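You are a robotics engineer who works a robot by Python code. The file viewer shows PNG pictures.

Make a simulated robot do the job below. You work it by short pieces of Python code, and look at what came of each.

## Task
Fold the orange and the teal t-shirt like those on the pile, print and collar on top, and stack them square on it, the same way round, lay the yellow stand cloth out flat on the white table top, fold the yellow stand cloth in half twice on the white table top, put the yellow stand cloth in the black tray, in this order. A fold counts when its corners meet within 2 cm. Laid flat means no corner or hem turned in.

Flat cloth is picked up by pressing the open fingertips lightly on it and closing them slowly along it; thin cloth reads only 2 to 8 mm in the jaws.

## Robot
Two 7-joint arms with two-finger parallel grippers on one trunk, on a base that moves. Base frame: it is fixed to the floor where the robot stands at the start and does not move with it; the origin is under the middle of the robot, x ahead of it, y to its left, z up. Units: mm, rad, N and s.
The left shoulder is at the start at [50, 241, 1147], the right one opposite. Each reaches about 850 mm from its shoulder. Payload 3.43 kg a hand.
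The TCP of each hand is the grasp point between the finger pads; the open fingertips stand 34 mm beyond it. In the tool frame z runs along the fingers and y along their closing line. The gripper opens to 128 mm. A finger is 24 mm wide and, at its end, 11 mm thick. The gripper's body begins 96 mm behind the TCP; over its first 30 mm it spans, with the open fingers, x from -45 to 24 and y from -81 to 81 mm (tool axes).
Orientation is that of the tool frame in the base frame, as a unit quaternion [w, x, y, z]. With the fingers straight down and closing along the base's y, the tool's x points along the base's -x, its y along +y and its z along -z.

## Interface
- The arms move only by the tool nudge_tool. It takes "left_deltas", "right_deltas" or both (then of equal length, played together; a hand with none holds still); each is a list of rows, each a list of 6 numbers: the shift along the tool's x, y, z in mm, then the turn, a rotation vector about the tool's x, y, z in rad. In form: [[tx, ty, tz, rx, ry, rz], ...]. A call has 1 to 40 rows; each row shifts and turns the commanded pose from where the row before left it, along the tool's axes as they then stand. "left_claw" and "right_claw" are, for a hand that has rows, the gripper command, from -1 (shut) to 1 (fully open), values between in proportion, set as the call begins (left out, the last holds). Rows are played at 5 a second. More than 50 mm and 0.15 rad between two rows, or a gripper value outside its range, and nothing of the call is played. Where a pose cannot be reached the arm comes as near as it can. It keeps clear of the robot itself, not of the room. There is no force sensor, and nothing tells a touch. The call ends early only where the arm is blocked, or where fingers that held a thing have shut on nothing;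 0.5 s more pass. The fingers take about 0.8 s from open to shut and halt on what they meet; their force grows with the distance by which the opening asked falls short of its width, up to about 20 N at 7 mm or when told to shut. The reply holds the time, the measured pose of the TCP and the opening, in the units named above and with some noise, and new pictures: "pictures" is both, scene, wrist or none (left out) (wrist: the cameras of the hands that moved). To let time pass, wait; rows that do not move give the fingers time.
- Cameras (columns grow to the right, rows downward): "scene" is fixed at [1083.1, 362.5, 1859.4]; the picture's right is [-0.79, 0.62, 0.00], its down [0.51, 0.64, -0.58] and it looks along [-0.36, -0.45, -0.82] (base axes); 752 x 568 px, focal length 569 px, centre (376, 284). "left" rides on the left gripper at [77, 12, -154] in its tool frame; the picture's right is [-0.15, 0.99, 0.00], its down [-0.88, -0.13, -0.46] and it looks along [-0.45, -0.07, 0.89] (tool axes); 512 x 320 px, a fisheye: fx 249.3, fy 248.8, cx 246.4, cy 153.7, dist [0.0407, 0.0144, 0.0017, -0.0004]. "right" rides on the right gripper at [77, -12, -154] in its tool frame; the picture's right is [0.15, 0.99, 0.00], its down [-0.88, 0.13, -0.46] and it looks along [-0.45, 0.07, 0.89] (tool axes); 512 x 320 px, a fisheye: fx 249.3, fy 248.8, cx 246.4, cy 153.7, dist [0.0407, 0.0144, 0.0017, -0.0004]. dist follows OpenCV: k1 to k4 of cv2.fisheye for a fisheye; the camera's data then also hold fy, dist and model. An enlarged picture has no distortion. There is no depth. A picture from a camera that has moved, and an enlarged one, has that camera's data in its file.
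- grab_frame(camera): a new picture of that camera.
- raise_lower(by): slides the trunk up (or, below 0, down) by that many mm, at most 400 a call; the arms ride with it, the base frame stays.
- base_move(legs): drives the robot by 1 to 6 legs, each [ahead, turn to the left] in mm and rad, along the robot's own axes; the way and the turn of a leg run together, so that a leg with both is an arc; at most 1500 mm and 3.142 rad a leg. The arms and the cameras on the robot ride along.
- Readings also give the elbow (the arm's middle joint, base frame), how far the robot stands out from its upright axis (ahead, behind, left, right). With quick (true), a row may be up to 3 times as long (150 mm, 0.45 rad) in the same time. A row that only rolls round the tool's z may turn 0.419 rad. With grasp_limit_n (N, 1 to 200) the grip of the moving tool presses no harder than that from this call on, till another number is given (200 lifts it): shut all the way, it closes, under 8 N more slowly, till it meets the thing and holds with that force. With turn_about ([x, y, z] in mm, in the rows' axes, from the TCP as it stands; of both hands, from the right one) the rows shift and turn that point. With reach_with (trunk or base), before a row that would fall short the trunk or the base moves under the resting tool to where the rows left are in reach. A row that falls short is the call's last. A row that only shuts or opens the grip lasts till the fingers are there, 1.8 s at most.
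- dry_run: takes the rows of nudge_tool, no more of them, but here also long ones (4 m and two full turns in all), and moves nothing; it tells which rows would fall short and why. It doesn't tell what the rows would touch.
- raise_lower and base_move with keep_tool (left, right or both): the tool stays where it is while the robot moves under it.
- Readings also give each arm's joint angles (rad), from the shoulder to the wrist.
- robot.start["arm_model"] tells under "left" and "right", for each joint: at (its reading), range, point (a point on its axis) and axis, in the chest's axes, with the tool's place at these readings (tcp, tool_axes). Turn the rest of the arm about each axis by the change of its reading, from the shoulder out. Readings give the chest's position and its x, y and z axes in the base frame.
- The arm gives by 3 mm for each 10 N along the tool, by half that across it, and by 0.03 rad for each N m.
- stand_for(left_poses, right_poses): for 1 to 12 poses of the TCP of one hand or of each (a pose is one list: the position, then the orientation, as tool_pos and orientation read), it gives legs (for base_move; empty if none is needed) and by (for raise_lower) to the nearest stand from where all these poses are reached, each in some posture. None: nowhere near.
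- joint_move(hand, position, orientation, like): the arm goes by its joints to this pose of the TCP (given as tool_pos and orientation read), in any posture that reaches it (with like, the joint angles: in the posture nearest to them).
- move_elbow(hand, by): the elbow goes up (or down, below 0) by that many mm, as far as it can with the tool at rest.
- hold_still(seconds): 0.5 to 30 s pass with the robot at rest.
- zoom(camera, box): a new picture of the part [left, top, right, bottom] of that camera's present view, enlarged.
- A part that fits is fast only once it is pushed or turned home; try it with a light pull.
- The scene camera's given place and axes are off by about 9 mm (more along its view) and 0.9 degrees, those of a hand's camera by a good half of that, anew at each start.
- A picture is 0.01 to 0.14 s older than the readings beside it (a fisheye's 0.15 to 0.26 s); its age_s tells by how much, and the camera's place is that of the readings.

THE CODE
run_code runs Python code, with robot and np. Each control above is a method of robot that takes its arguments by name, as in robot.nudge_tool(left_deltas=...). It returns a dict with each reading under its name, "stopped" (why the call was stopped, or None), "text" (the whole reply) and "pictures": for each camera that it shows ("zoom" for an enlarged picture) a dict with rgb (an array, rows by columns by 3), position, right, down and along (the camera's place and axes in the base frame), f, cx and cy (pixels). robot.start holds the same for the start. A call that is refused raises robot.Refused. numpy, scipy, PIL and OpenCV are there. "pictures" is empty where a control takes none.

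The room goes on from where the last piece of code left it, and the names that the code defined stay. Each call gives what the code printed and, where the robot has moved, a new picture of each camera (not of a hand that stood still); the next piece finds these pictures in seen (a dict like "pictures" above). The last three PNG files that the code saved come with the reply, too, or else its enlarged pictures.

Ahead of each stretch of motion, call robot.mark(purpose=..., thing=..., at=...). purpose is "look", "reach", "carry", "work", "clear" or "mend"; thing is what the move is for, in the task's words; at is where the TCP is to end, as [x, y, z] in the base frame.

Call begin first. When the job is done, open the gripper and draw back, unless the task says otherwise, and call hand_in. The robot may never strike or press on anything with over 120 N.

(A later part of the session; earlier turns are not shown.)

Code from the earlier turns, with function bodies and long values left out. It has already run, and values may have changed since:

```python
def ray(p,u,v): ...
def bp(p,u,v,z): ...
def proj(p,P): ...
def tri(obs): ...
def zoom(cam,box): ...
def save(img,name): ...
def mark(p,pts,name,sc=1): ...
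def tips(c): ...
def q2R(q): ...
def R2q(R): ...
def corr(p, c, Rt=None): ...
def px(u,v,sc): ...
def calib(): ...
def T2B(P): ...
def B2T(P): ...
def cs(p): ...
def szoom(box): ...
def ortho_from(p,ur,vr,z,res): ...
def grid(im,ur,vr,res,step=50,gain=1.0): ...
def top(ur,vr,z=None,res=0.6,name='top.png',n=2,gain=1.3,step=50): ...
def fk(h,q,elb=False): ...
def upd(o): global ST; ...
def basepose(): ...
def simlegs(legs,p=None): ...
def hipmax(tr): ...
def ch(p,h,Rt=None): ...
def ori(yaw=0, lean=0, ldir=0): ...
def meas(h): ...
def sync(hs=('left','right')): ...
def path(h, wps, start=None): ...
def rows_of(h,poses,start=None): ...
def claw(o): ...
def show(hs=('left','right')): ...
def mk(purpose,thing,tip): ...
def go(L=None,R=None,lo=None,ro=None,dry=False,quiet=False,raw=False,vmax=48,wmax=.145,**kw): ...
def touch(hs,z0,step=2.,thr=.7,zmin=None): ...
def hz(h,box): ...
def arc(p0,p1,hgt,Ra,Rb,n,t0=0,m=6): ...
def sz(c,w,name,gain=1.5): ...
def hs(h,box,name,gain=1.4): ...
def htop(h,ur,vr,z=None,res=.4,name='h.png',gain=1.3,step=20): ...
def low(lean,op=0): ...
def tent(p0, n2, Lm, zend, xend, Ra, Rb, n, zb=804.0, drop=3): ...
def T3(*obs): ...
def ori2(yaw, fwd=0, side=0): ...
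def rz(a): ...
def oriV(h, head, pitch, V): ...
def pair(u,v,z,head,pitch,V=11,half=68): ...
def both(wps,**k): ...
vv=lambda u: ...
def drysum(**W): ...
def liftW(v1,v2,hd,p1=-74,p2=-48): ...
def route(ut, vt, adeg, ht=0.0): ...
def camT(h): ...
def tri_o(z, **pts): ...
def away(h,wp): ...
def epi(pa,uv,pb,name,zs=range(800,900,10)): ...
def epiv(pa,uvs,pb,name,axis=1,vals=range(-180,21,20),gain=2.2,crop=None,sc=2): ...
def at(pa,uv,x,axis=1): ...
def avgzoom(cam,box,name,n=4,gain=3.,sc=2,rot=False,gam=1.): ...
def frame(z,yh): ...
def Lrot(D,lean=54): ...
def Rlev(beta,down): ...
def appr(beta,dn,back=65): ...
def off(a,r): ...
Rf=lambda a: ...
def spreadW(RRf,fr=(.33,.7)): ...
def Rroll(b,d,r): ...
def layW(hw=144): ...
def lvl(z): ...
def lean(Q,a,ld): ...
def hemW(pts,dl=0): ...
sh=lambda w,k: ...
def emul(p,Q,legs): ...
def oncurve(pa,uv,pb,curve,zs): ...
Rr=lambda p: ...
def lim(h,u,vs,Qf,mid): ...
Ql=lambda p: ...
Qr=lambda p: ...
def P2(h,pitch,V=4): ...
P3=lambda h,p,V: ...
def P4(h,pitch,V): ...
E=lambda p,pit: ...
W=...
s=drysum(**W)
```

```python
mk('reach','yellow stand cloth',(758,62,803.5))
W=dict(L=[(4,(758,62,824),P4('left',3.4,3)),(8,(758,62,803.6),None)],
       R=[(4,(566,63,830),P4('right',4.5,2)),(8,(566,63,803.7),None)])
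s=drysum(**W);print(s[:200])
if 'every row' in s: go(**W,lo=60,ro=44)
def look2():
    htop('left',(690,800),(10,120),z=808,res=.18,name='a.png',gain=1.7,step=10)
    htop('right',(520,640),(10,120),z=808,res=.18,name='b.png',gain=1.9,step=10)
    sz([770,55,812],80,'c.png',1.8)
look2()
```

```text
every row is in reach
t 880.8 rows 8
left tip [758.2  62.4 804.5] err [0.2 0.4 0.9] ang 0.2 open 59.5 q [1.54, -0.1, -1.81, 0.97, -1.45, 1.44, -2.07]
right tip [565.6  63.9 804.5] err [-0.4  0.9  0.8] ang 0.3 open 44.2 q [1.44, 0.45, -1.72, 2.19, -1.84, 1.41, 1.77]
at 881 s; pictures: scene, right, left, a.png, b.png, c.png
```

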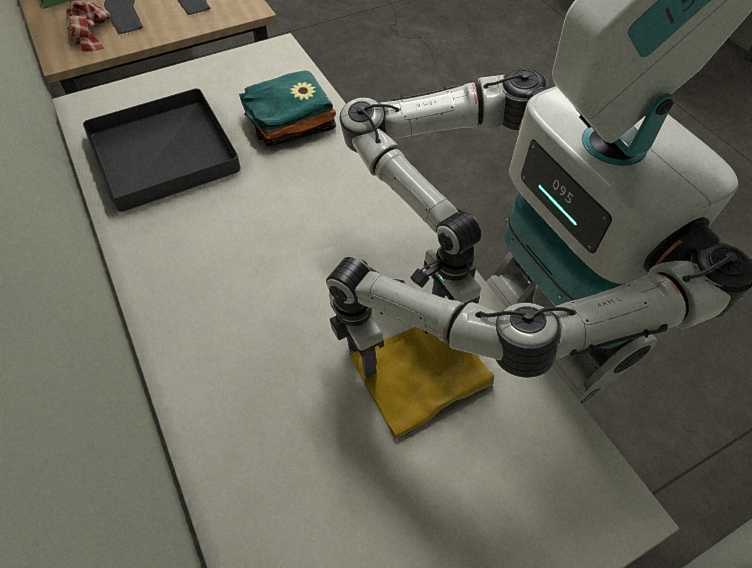

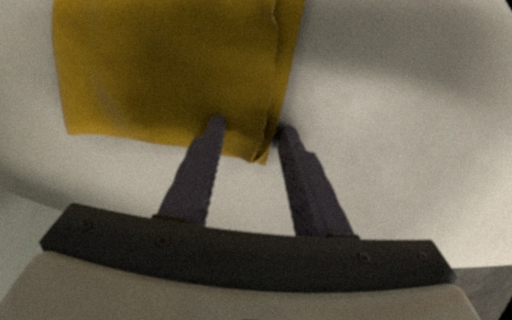

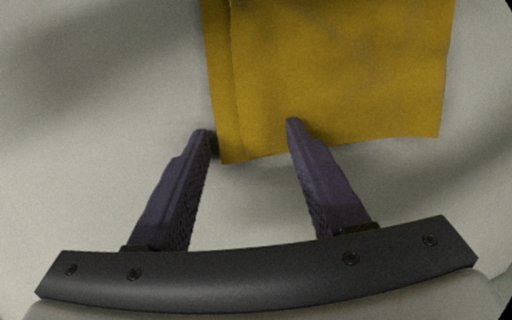

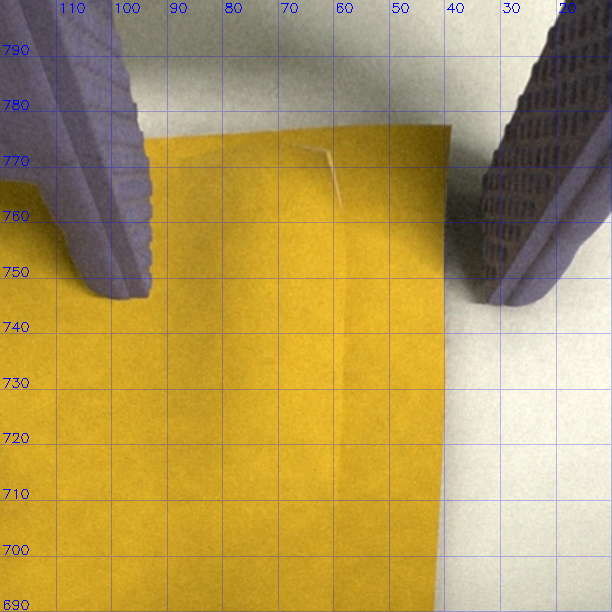

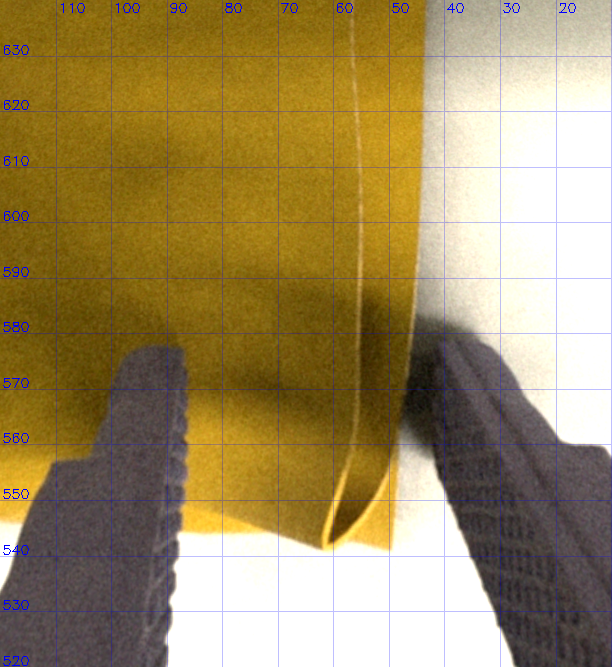

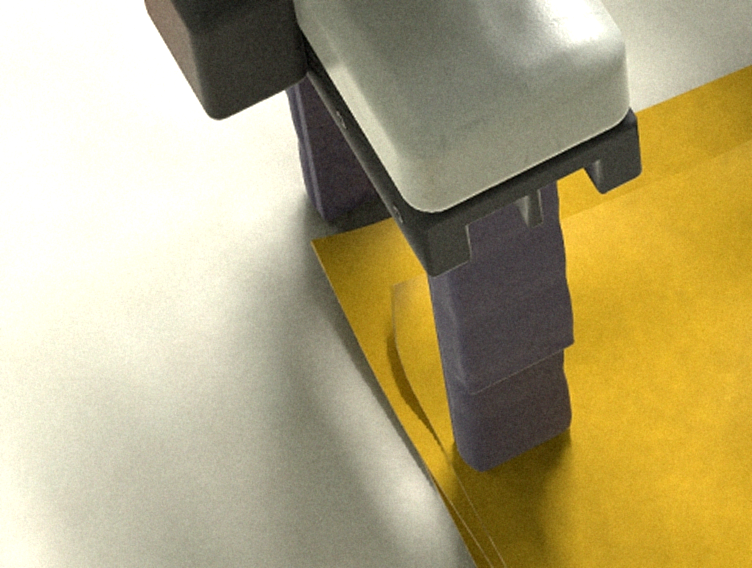

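```python
mk('mend','yellow stand cloth',(758,56,803.2))
go(L=[(4,(758,56,803.2),P4('left',5.5,3))],R=[(4,(566,63,803.1),P4('right',6.2,2))],lo=44,grasp_limit_n=7)
look2()
```

```text
t 882.1 rows 4
left tip [758.   56.1 804.5] err [0.  0.1 1.3] ang 0.4 open 43.2 q [1.54, -0.15, -1.82, 0.92, -1.45, 1.46, -2.08]
right tip [565.6  63.6 805.4] err [-0.4  0.6  2.3] ang 0.4 open 43.9 q [1.43, 0.48, -1.71, 2.21, -1.85, 1.38, 1.76]
at 882 s; pictures: scene, left, a.png, b.png, c.png
```

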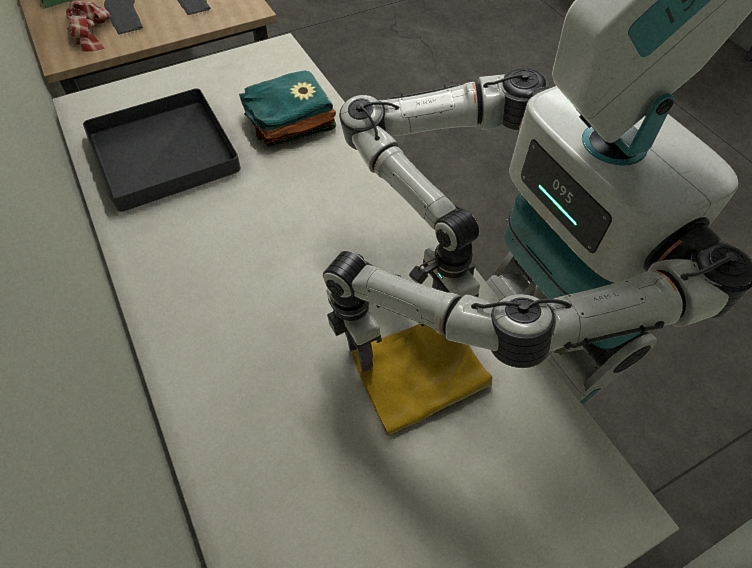

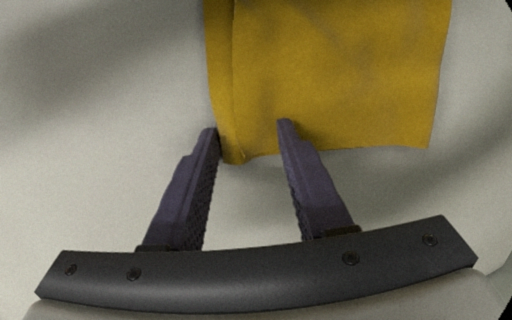

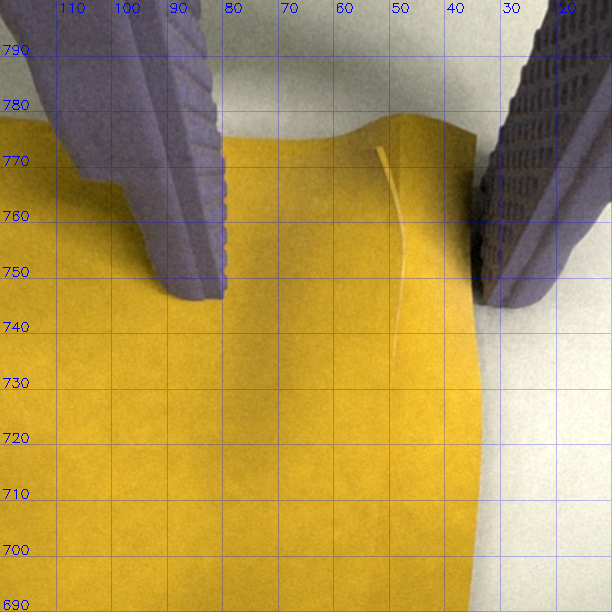

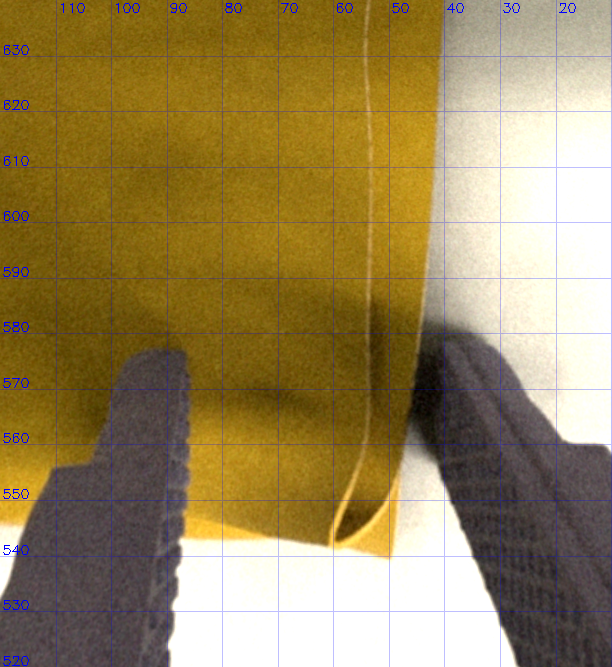

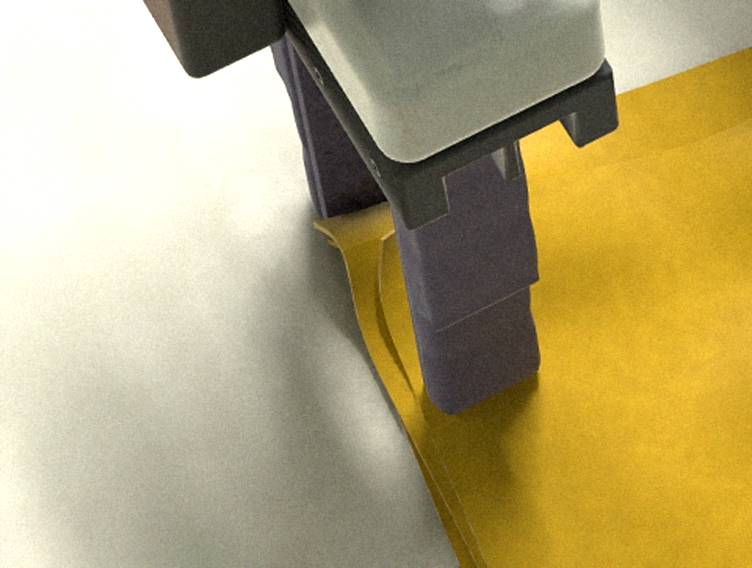

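```python
mk('mend','yellow stand cloth',(766,50,822))
go(L=[(2,(758,56,816),P4('left',3,3)),(5,(766,50,824),P4('left',0,1))],R=[(3,(566,63,803.6),P4('right',3.5,2))],lo=44)
go(L=[(2,None,None)],lo=24,grasp_limit_n=25)
htop('left',(690,800),(10,120),z=808,res=.18,name='a.png',gain=1.7,step=10)
s1=sz([775,45,812],60,'c.png',1.8)
h1=hs('left',[210,100,290,180],'b.png',1.7)
```

```text
t 883.5 rows 5
left tip [766.3  49.7 824.3] err [ 0.3 -0.3  0.3] ang 0.3 open 42.8 q [1.59, -0.08, -1.8, 1.01, -1.41, 1.39, -2.06]
right tip [565.7  63.8 804.1] err [-0.3  0.8  0.5] ang 0.4 open 43.9 q [1.44, 0.43, -1.72, 2.18, -1.84, 1.42, 1.77]
t 884.3 rows 2
left tip [766.1  49.7 824.3] err [ 0.1 -0.3  0.3] ang 0.3 open 23.8 q [1.59, -0.08, -1.8, 1.01, -1.41, 1.39, -2.06]
at 884 s; pictures: scene, left, a.png, c.png, b.png
```

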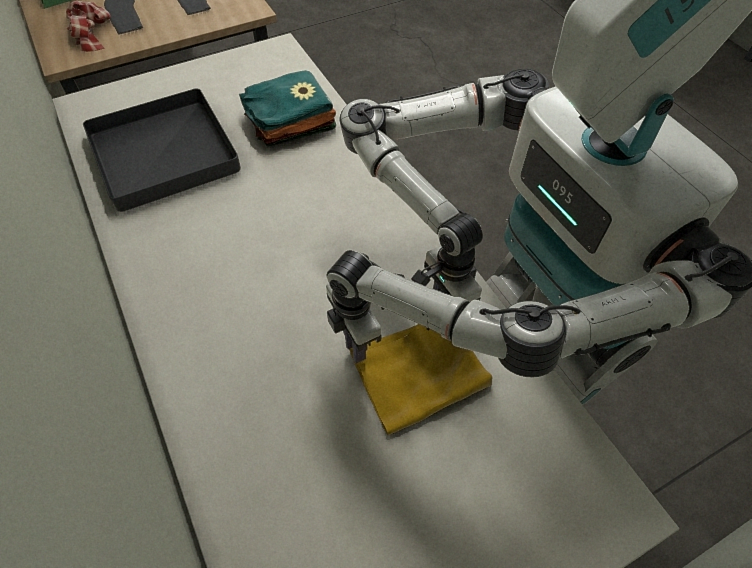

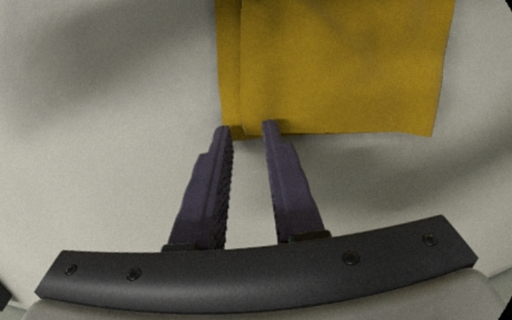

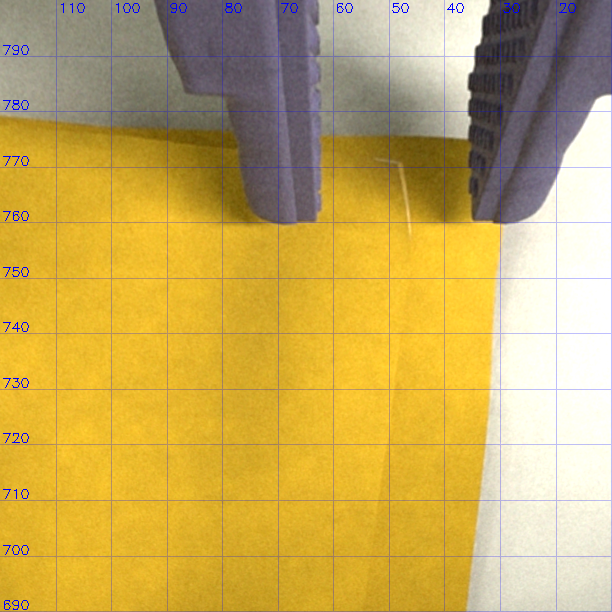

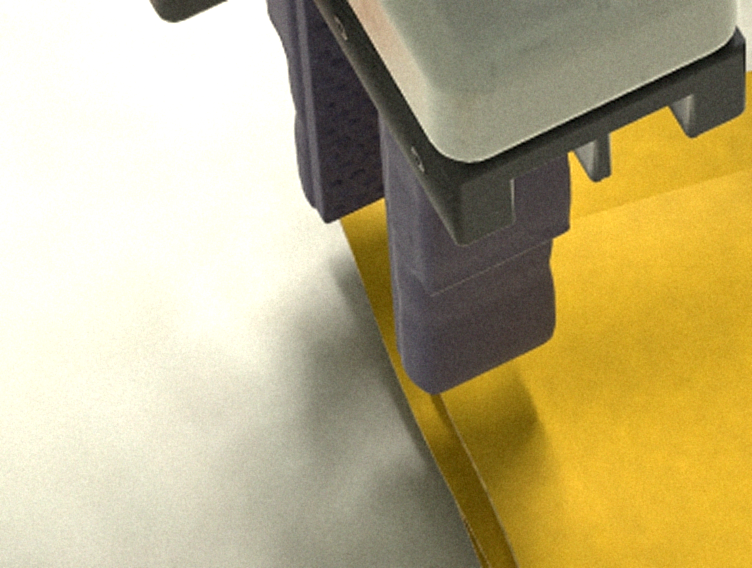

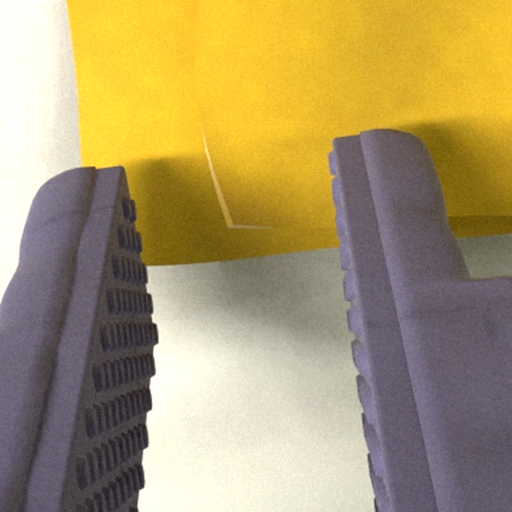

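```python
mk('mend','yellow stand cloth',(762,55,805.7))
go(L=[(4,(762,55,805.6),None)])
go(L=[(4,None,None)],lo=0,grasp_limit_n=7)
htop('left',(690,800),(10,120),z=808,res=.18,name='a.png',gain=1.7,step=10)
s1=sz([775,45,812],60,'c.png',1.8)
h1=hs('left',[210,90,290,170],'b.png',1.7)
```

```text
t 885.4 rows 4
left tip [762.3  55.  806.2] err [0.3 0.  0.6] ang 0.3 open 23.8 q [1.56, -0.06, -1.82, 1.04, -1.44, 1.36, -2.04]
t 888.1 rows 4
left tip [761.5  55.4 806.4] err [-0.5  0.4  0.8] ang 0.3 open 2.0 q [1.56, -0.06, -1.82, 1.05, -1.44, 1.36, -2.04]
at 888 s; pictures: scene, left, a.png, c.png, b.png
```

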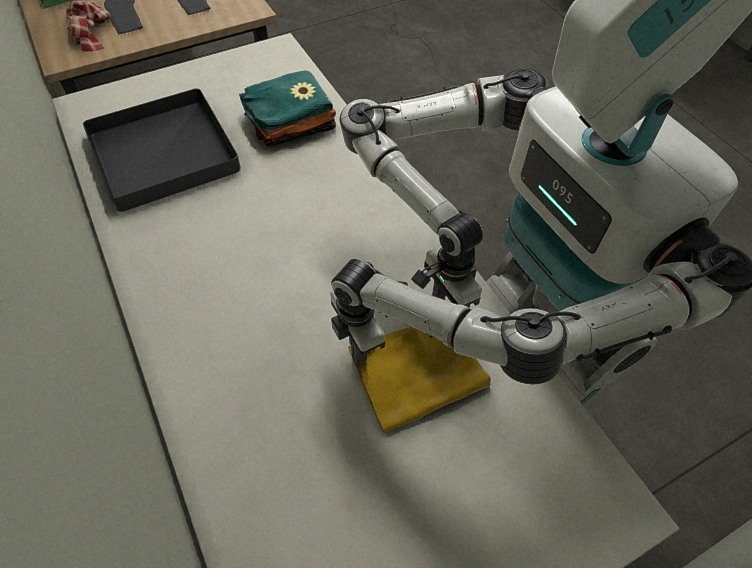

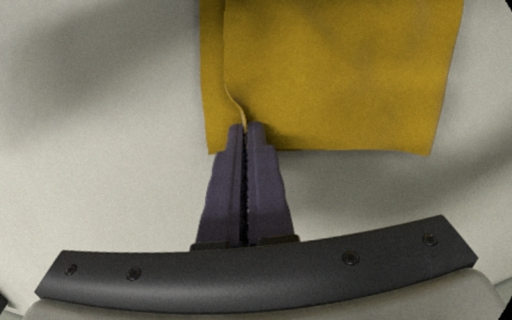

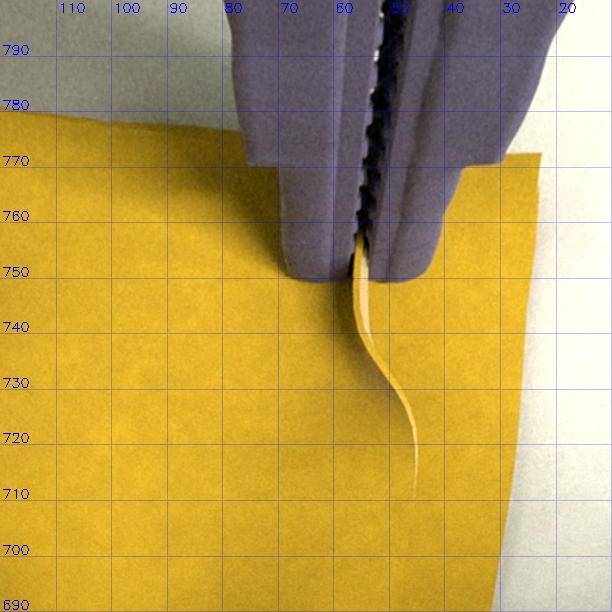

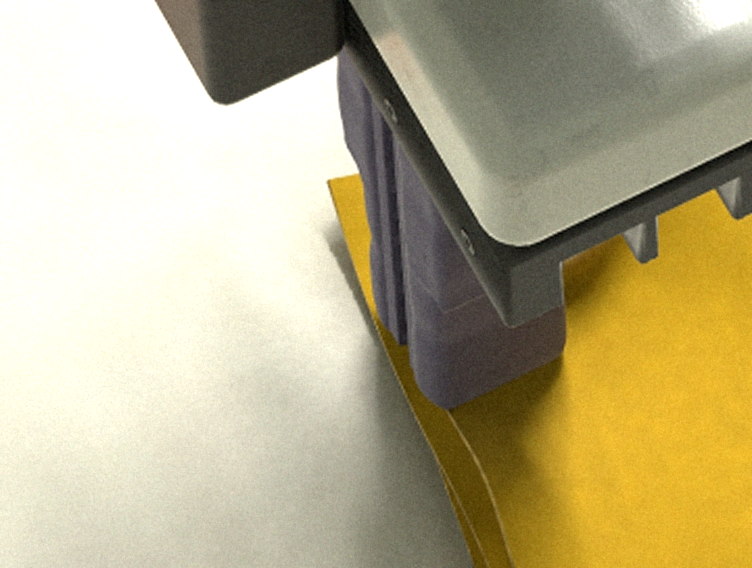

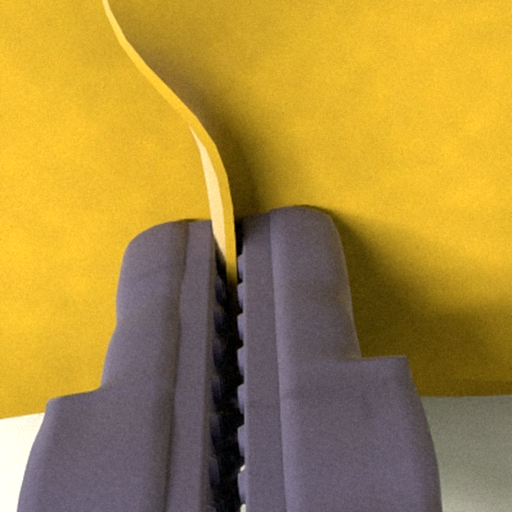

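```python
mk('mend','yellow stand cloth',(764,41,811))
go(L=[(1,(762,55,810),None),(5,(764,41,811),None)],lo=0,grasp_limit_n=14)
htop('left',(640,800),(0,120),z=808,res=.22,name='a.png',gain=1.7,step=10)
top((500,830),(-10,290),z=808,res=0.45,name='b.png',gain=1.8,step=20)
s1=sz([780,100,812],130,'c.png',1.8)
```

```text
t 889.4 rows 5
left tip [763.2  40.9 810.8] err [-0.8 -0.1 -0.2] ang 0.3 open 2.0 q [1.56, -0.11, -1.81, 0.98, -1.43, 1.38, -2.06]
at 889 s; pictures: scene, left, a.png, b.png, c.png
```

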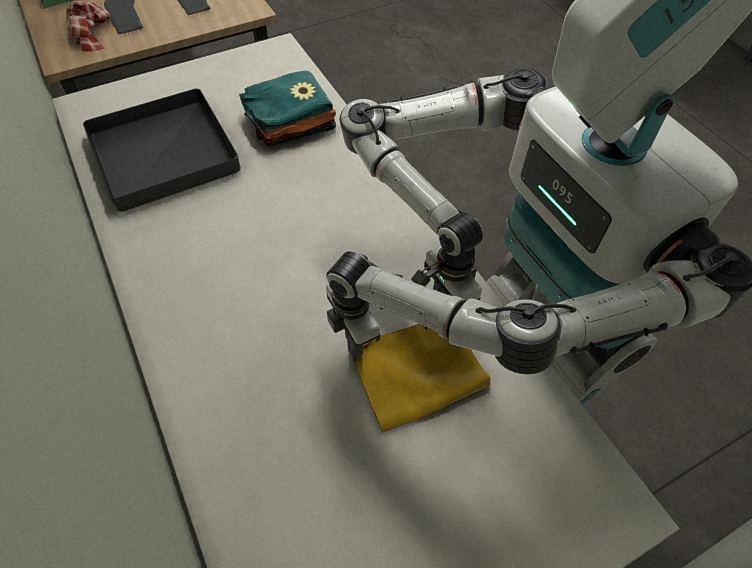

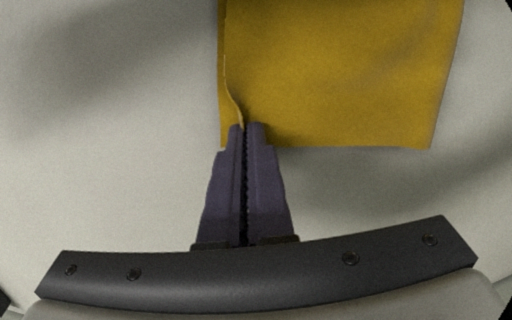

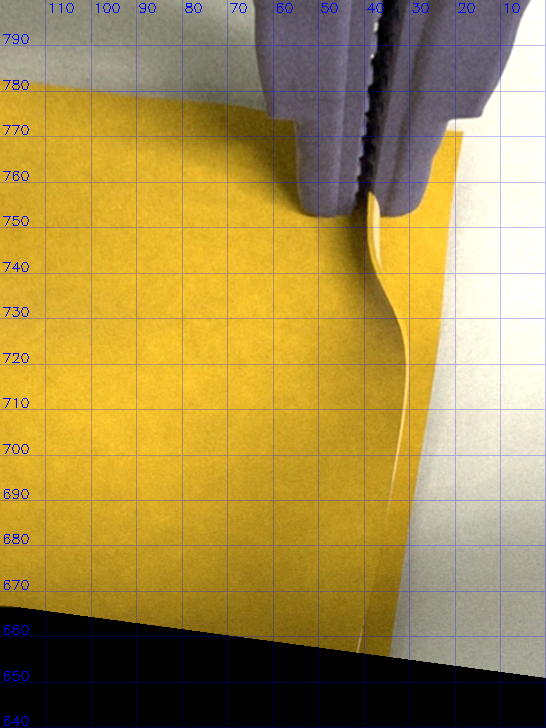

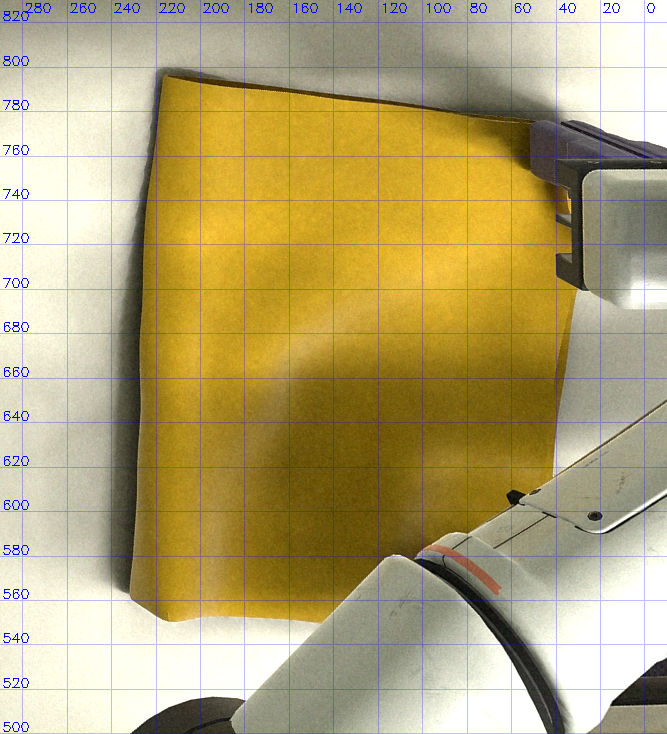

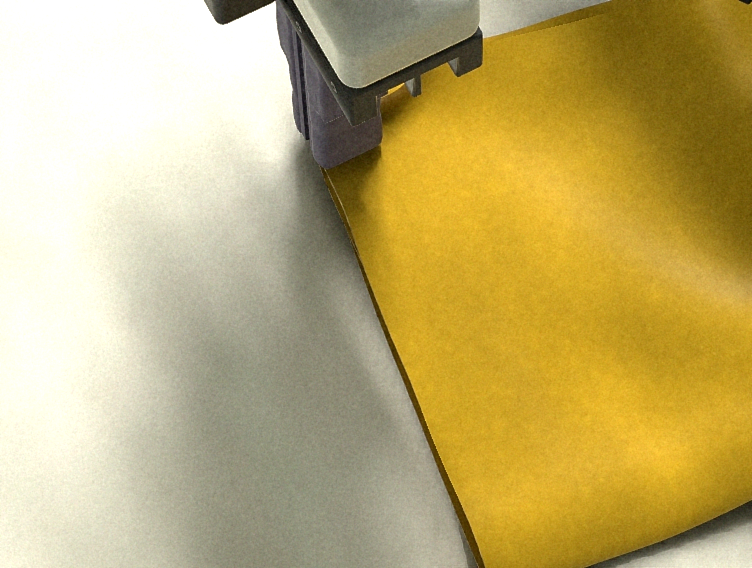

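```python
HD=-97.5
mk('reach','yellow stand cloth',(755,36,818))
W=dict(L=[(2,(764,39,812),None),(6,(755,35,818),P4('left',3.5,2))],R=[(2,(566,63,812),None),(6,(563,61,818),P4('right',3.5,2))])
s=drysum(**W);print(s[:200])
if 'every row' in s: go(**W,lo=42,ro=42,grasp_limit_n=25)
def look2():
    htop('left',(690,800),(-10,100),z=808,res=.18,name='a.png',gain=1.7,step=10)
    htop('right',(520,640),(10,120),z=808,res=.18,name='b.png',gain=1.9,step=10)
    sz([768,35,812],80,'c.png',1.8)
look2()
```

```text
every row is in reach
t 891.1 rows 6
left tip [754.9  35.  818.3] err [-0.1 -0.   0.3] ang 0.3 open 41.8 q [1.57, -0.18, -1.82, 0.94, -1.43, 1.44, -2.17]
right tip [562.6  61.6 818.2] err [-0.4  0.6  0.2] ang 0.6 open 41.1 q [1.45, 0.44, -1.68, 2.21, -1.82, 1.46, 1.93]
at 891 s; pictures: scene, right, left, a.png, b.png, c.png
```

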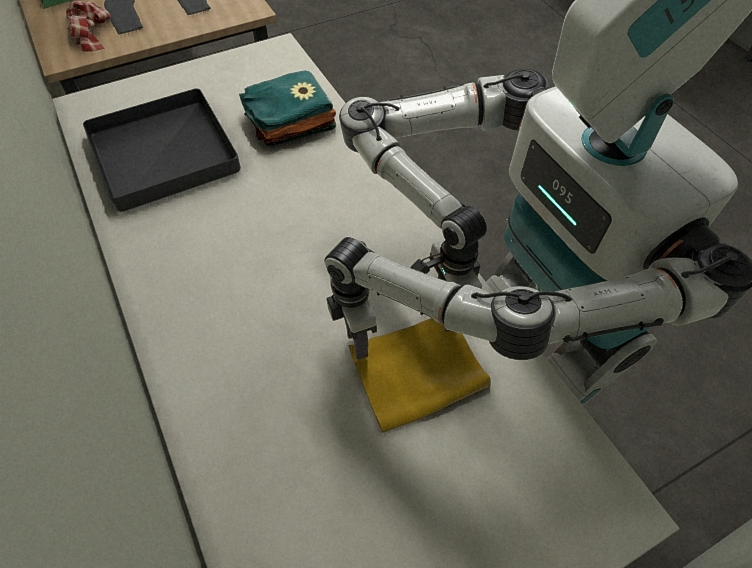

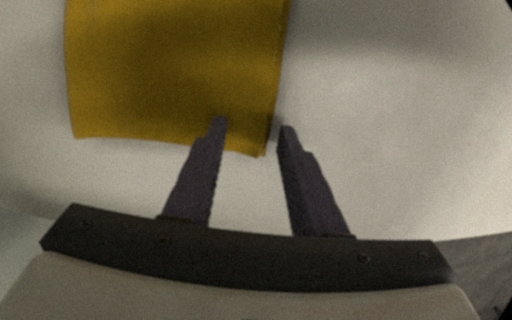

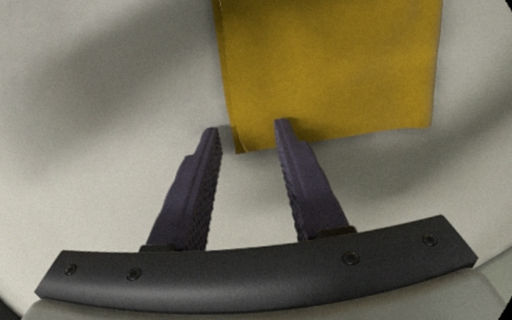

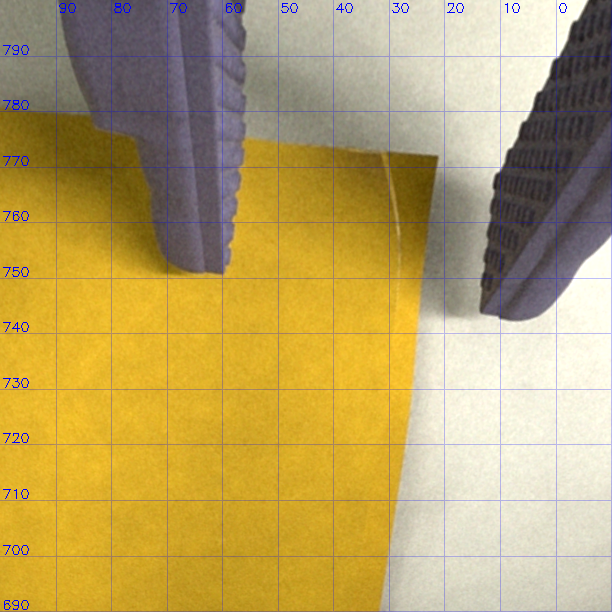

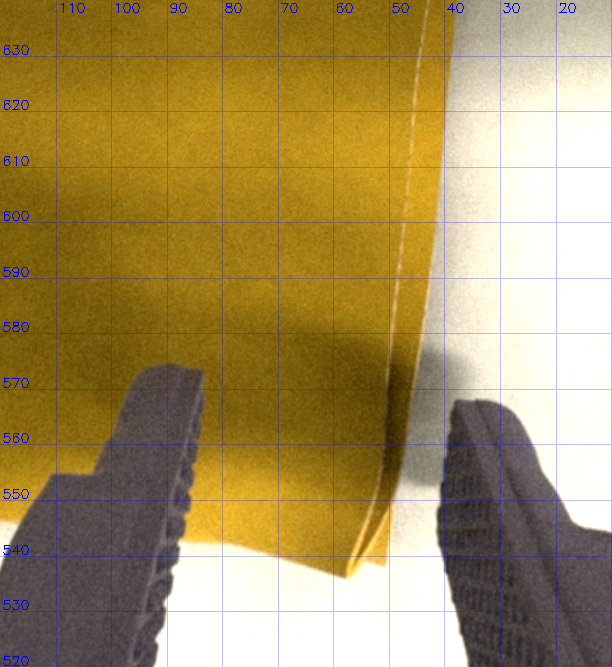

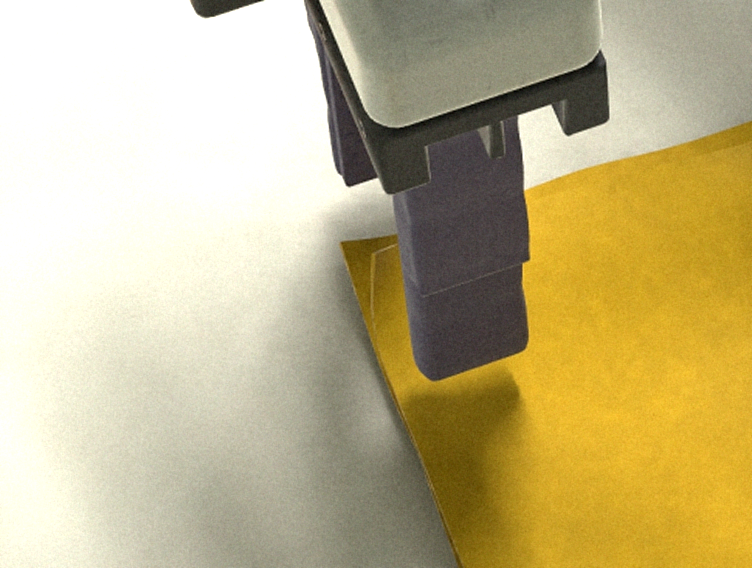

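```python
mk('reach','yellow stand cloth',(755,39,803.1))
W=dict(L=[(4,(755,39,803.1),P4('left',5.4,0.7))],R=[(4,(562,62.5,803.5),P4('right',5.2,2.5))])
s=drysum(**W);print(s[:200])
if 'every row' in s:
    go(**W)
    W=dict(L=[(4,(755.4,42,803.2),P4('left',7.3,0.7))],R=[(4,(562.4,65.5,803.6),P4('right',7,2.5))])
    s=drysum(**W);print(s[:200])
    if 'every row' in s: go(**W,lo=26,ro=26,grasp_limit_n=7)
look2()
```

```text
every row is in reach
t 892.2 rows 4
left tip [754.8  38.8 804.1] err [-0.2 -0.2  1. ] ang 0.4 open 41.8 q [1.56, -0.19, -1.85, 0.95, -1.46, 1.42, -2.14]
right tip [561.9  62.4 804.9] err [-0.1 -0.1  1.4] ang 0.2 open 41.1 q [1.42, 0.46, -1.71, 2.22, -1.88, 1.42, 1.92]
every row is in reach
t 893.7 rows 4
left tip [755.1  41.9 804.4] err [-0.3 -0.1  1.2] ang 0.3 open 28.6 q [1.56, -0.21, -1.86, 0.92, -1.46, 1.45, -2.15]
right tip [561.6  63.7 804.8] err [-0.8 -1.8  1.2] ang 0.7 open 30.3 q [1.41, 0.47, -1.7, 2.23, -1.89, 1.41, 1.92]
at 894 s; pictures: scene, right, left, a.png, b.png, c.png
```

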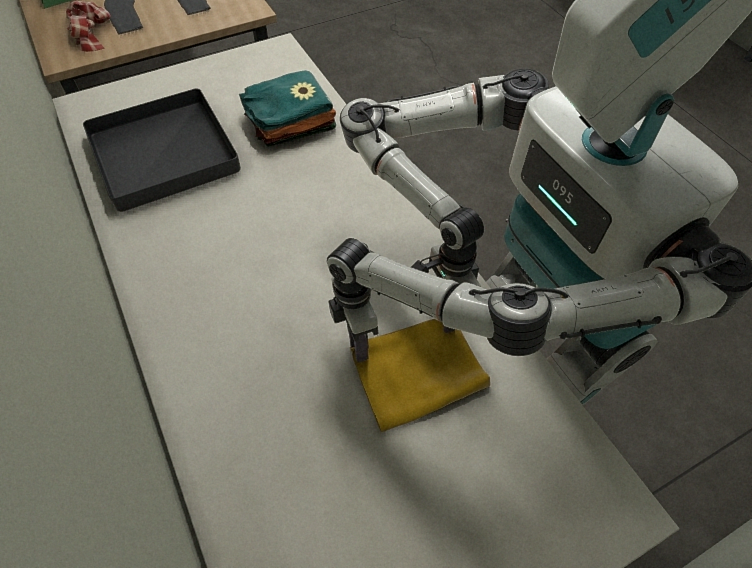

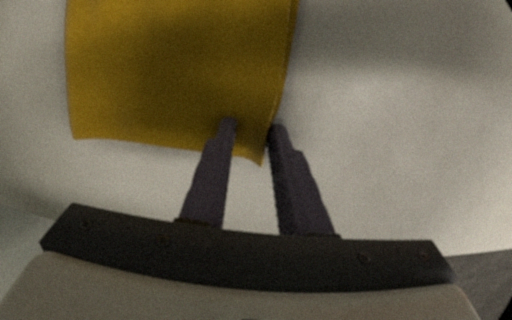

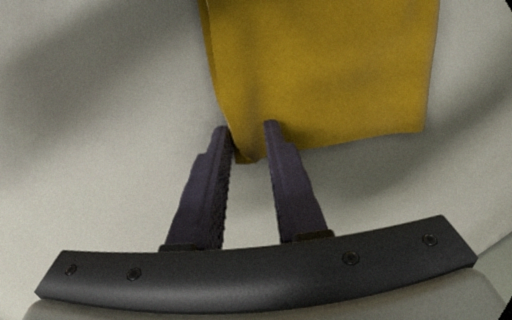

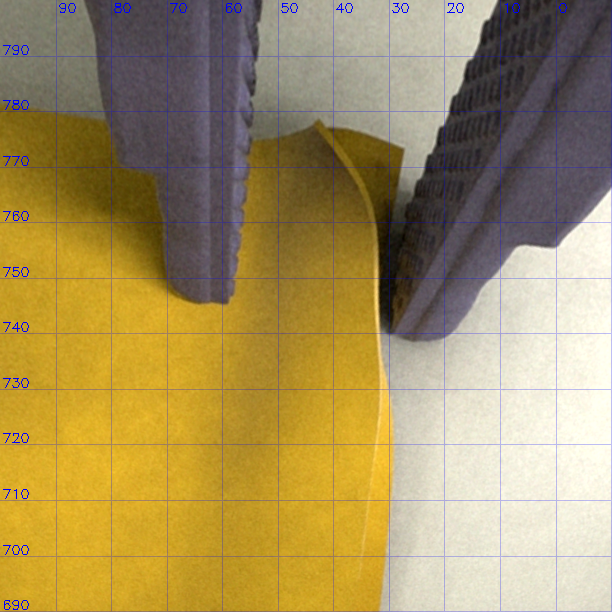

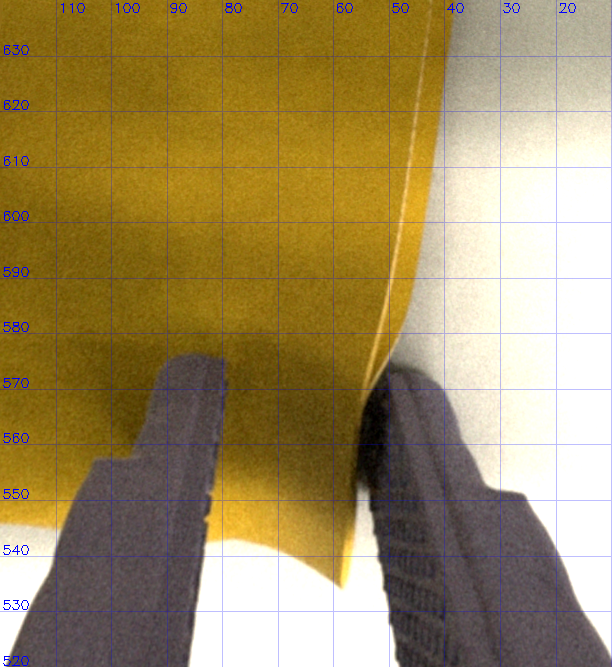

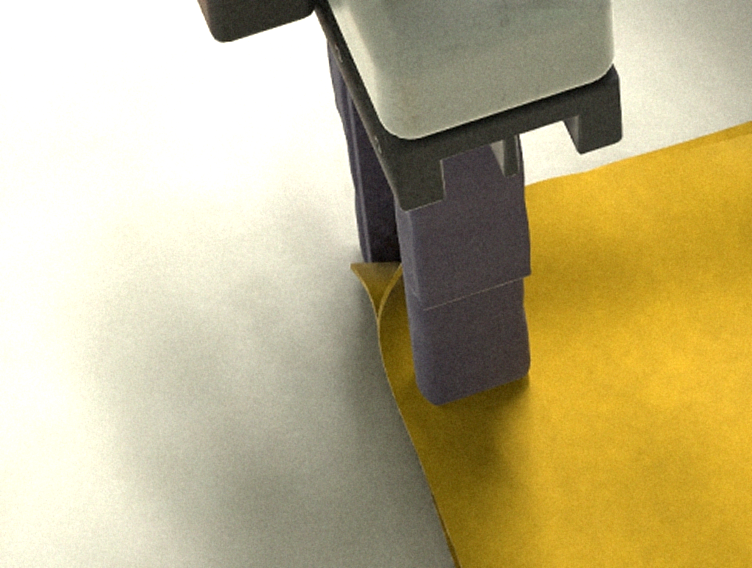

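```python
W=dict(L=[(4,(755.9,46,803.8),P4('left',8.8,0.7)),(6,None,None)],R=[(4,(562.9,69.5,804.2),P4('right',9,2.5)),(6,None,None)])
s=drysum(**W);print(s[:200])
if 'every row' in s: go(**W,lo=0,ro=0,grasp_limit_n=7.5)
hs('left',[200,80,300,180],'a.png',1.7)
hs('right',[205,80,305,180],'b.png',1.9)
sz([768,40,812],60,'c.png',1.9)
```

```text
every row is in reach
t 896.6 rows 6
left tip [755.3  46.2 804.9] err [-0.6  0.2  1.1] ang 0.2 open 11.2 q [1.56, -0.22, -1.87, 0.9, -1.46, 1.47, -2.15]
right tip [563.2  71.4 807.1] err [0.3 1.9 2.9] ang 0.6 open 4.1 q [1.4, 0.49, -1.69, 2.25, -1.92, 1.37, 1.92]
at 897 s; pictures: scene, right, left, a.png, b.png, c.png
```

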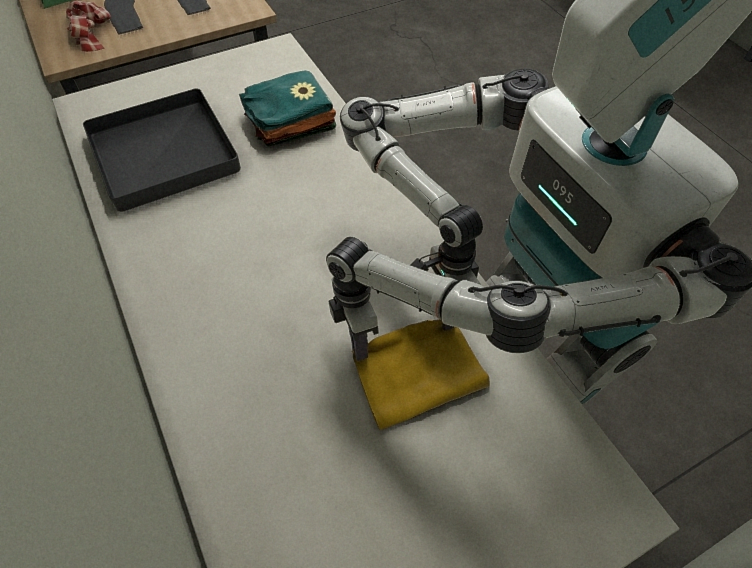

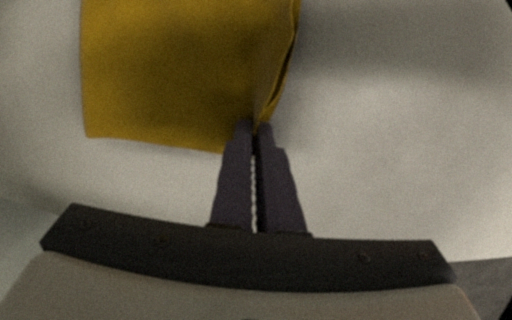

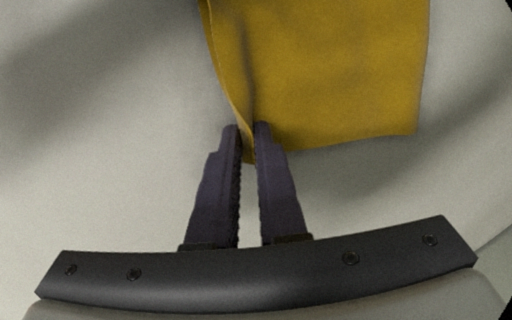

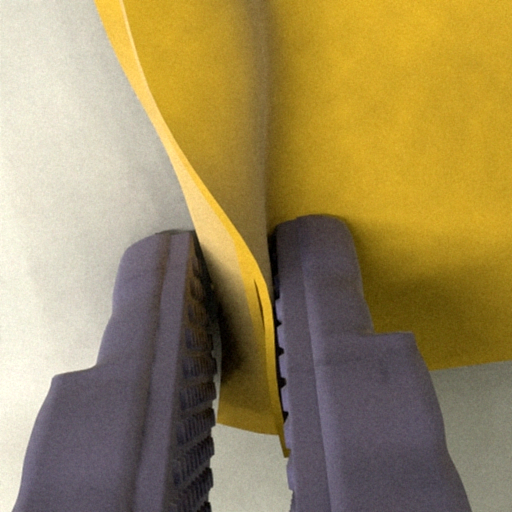

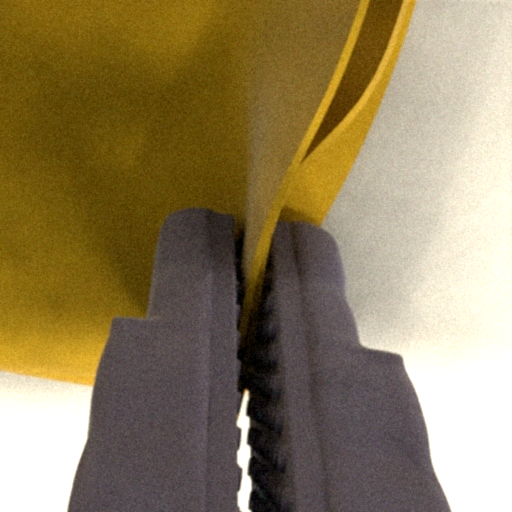

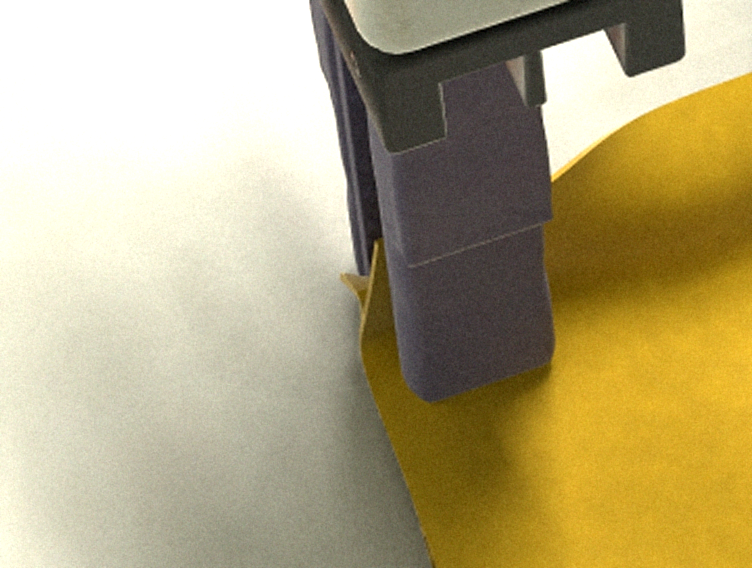

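```python
mk('carry','yellow stand cloth',(755,52,838))
W=dict(L=[(2,None,None),(7,(755,54,838),P4('left',4,1))],R=[(2,None,None),(7,(564,78,838),P4('right',4,2.5))])
s=drysum(**W);print(s[:200])
if 'every row' in s: go(**W,lo=0,ro=0,grasp_limit_n=200)
hs('left',[180,60,320,200],'a.png',1.7)
hs('right',[185,50,325,190],'b.png',1.9)
sz([768,60,825],90,'c.png',1.9)
```

```text
every row is in reach
t 898.6 rows 7
left tip [754.6  54.  838.2] err [-0.4 -0.   0.2] ang 0.3 open 7.5 q [1.62, -0.1, -1.81, 1.06, -1.43, 1.45, -2.13]
right tip [563.3  78.4 838.5] err [-0.7  0.4  0.5] ang 0.5 open 3.4 q [1.48, 0.39, -1.64, 2.19, -1.77, 1.48, 1.95]
at 899 s; pictures: scene, right, left, a.png, b.png, c.png
```

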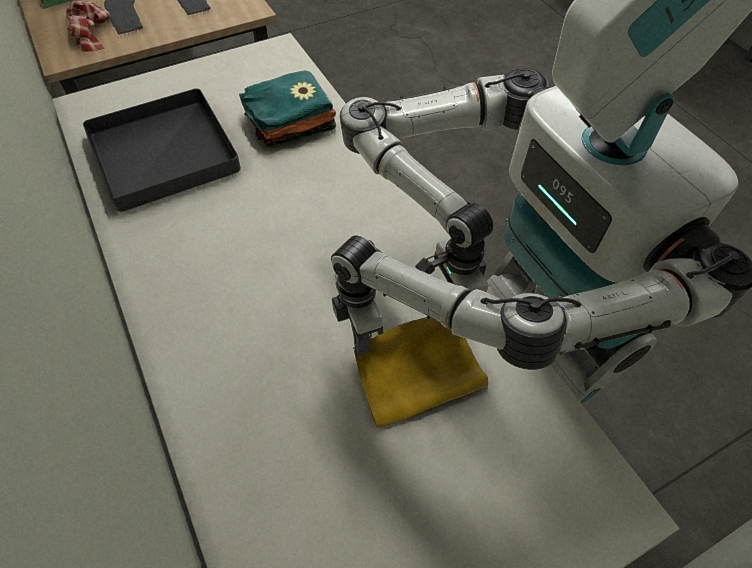

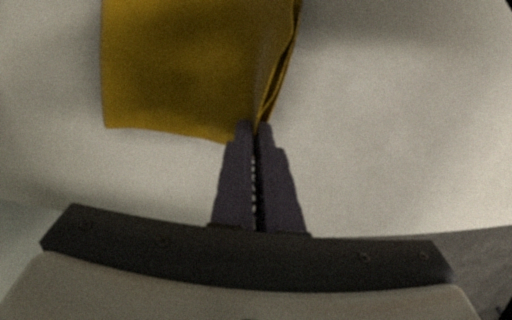

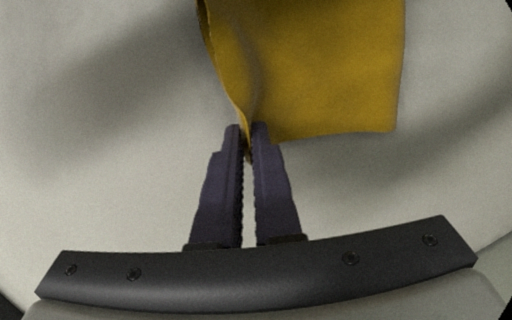

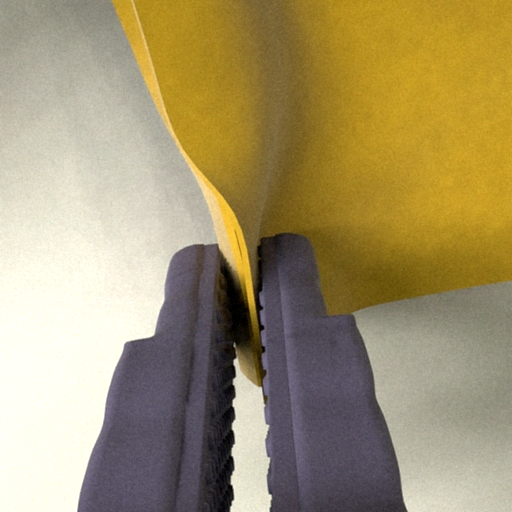

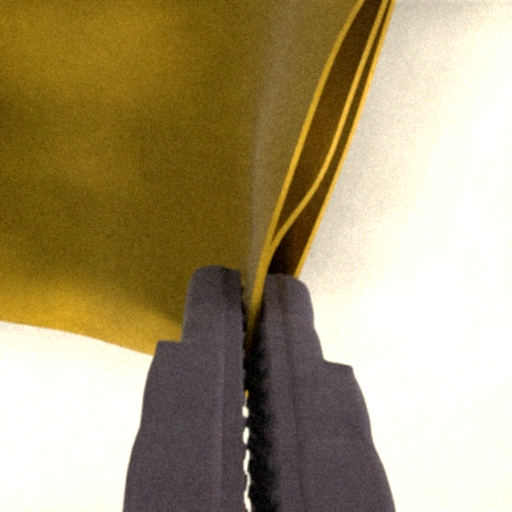

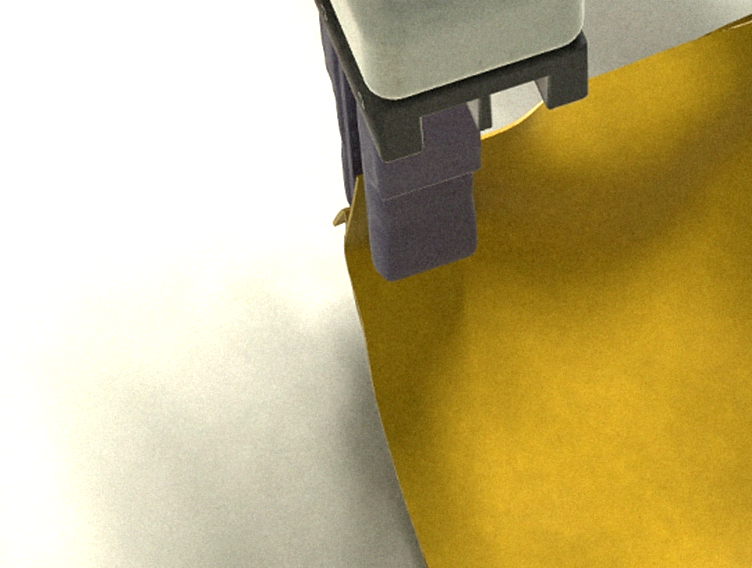

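```python
h2=hs('right',[185,0,335,190],'a.png',1.9)
for p in [(575,57,803),(590,52,803),(620,45,803),(560,60,803),(540,62,803)]: print(p,proj(h2,T2B(p)))
print(meas('right')[0],proj(h2,T2B(meas('right')[0])))
h1=hs('left',[150,0,300,190],'b.png',1.7)
sz([570,120,815],130,'c.png',1.9)
```

```text
(575, 57, 803) [292.2 320.2]
(590, 52, 803) [307.9 281.4]
(620, 45, 803) [333.7 196.6]
(560, 60, 803) [282.3 357. ]
(540, 62, 803) [274.9 403.3]
[563.3  78.4 838.5] [231.4 377.1]
at 899 s; pictures: a.png, b.png, c.png
```

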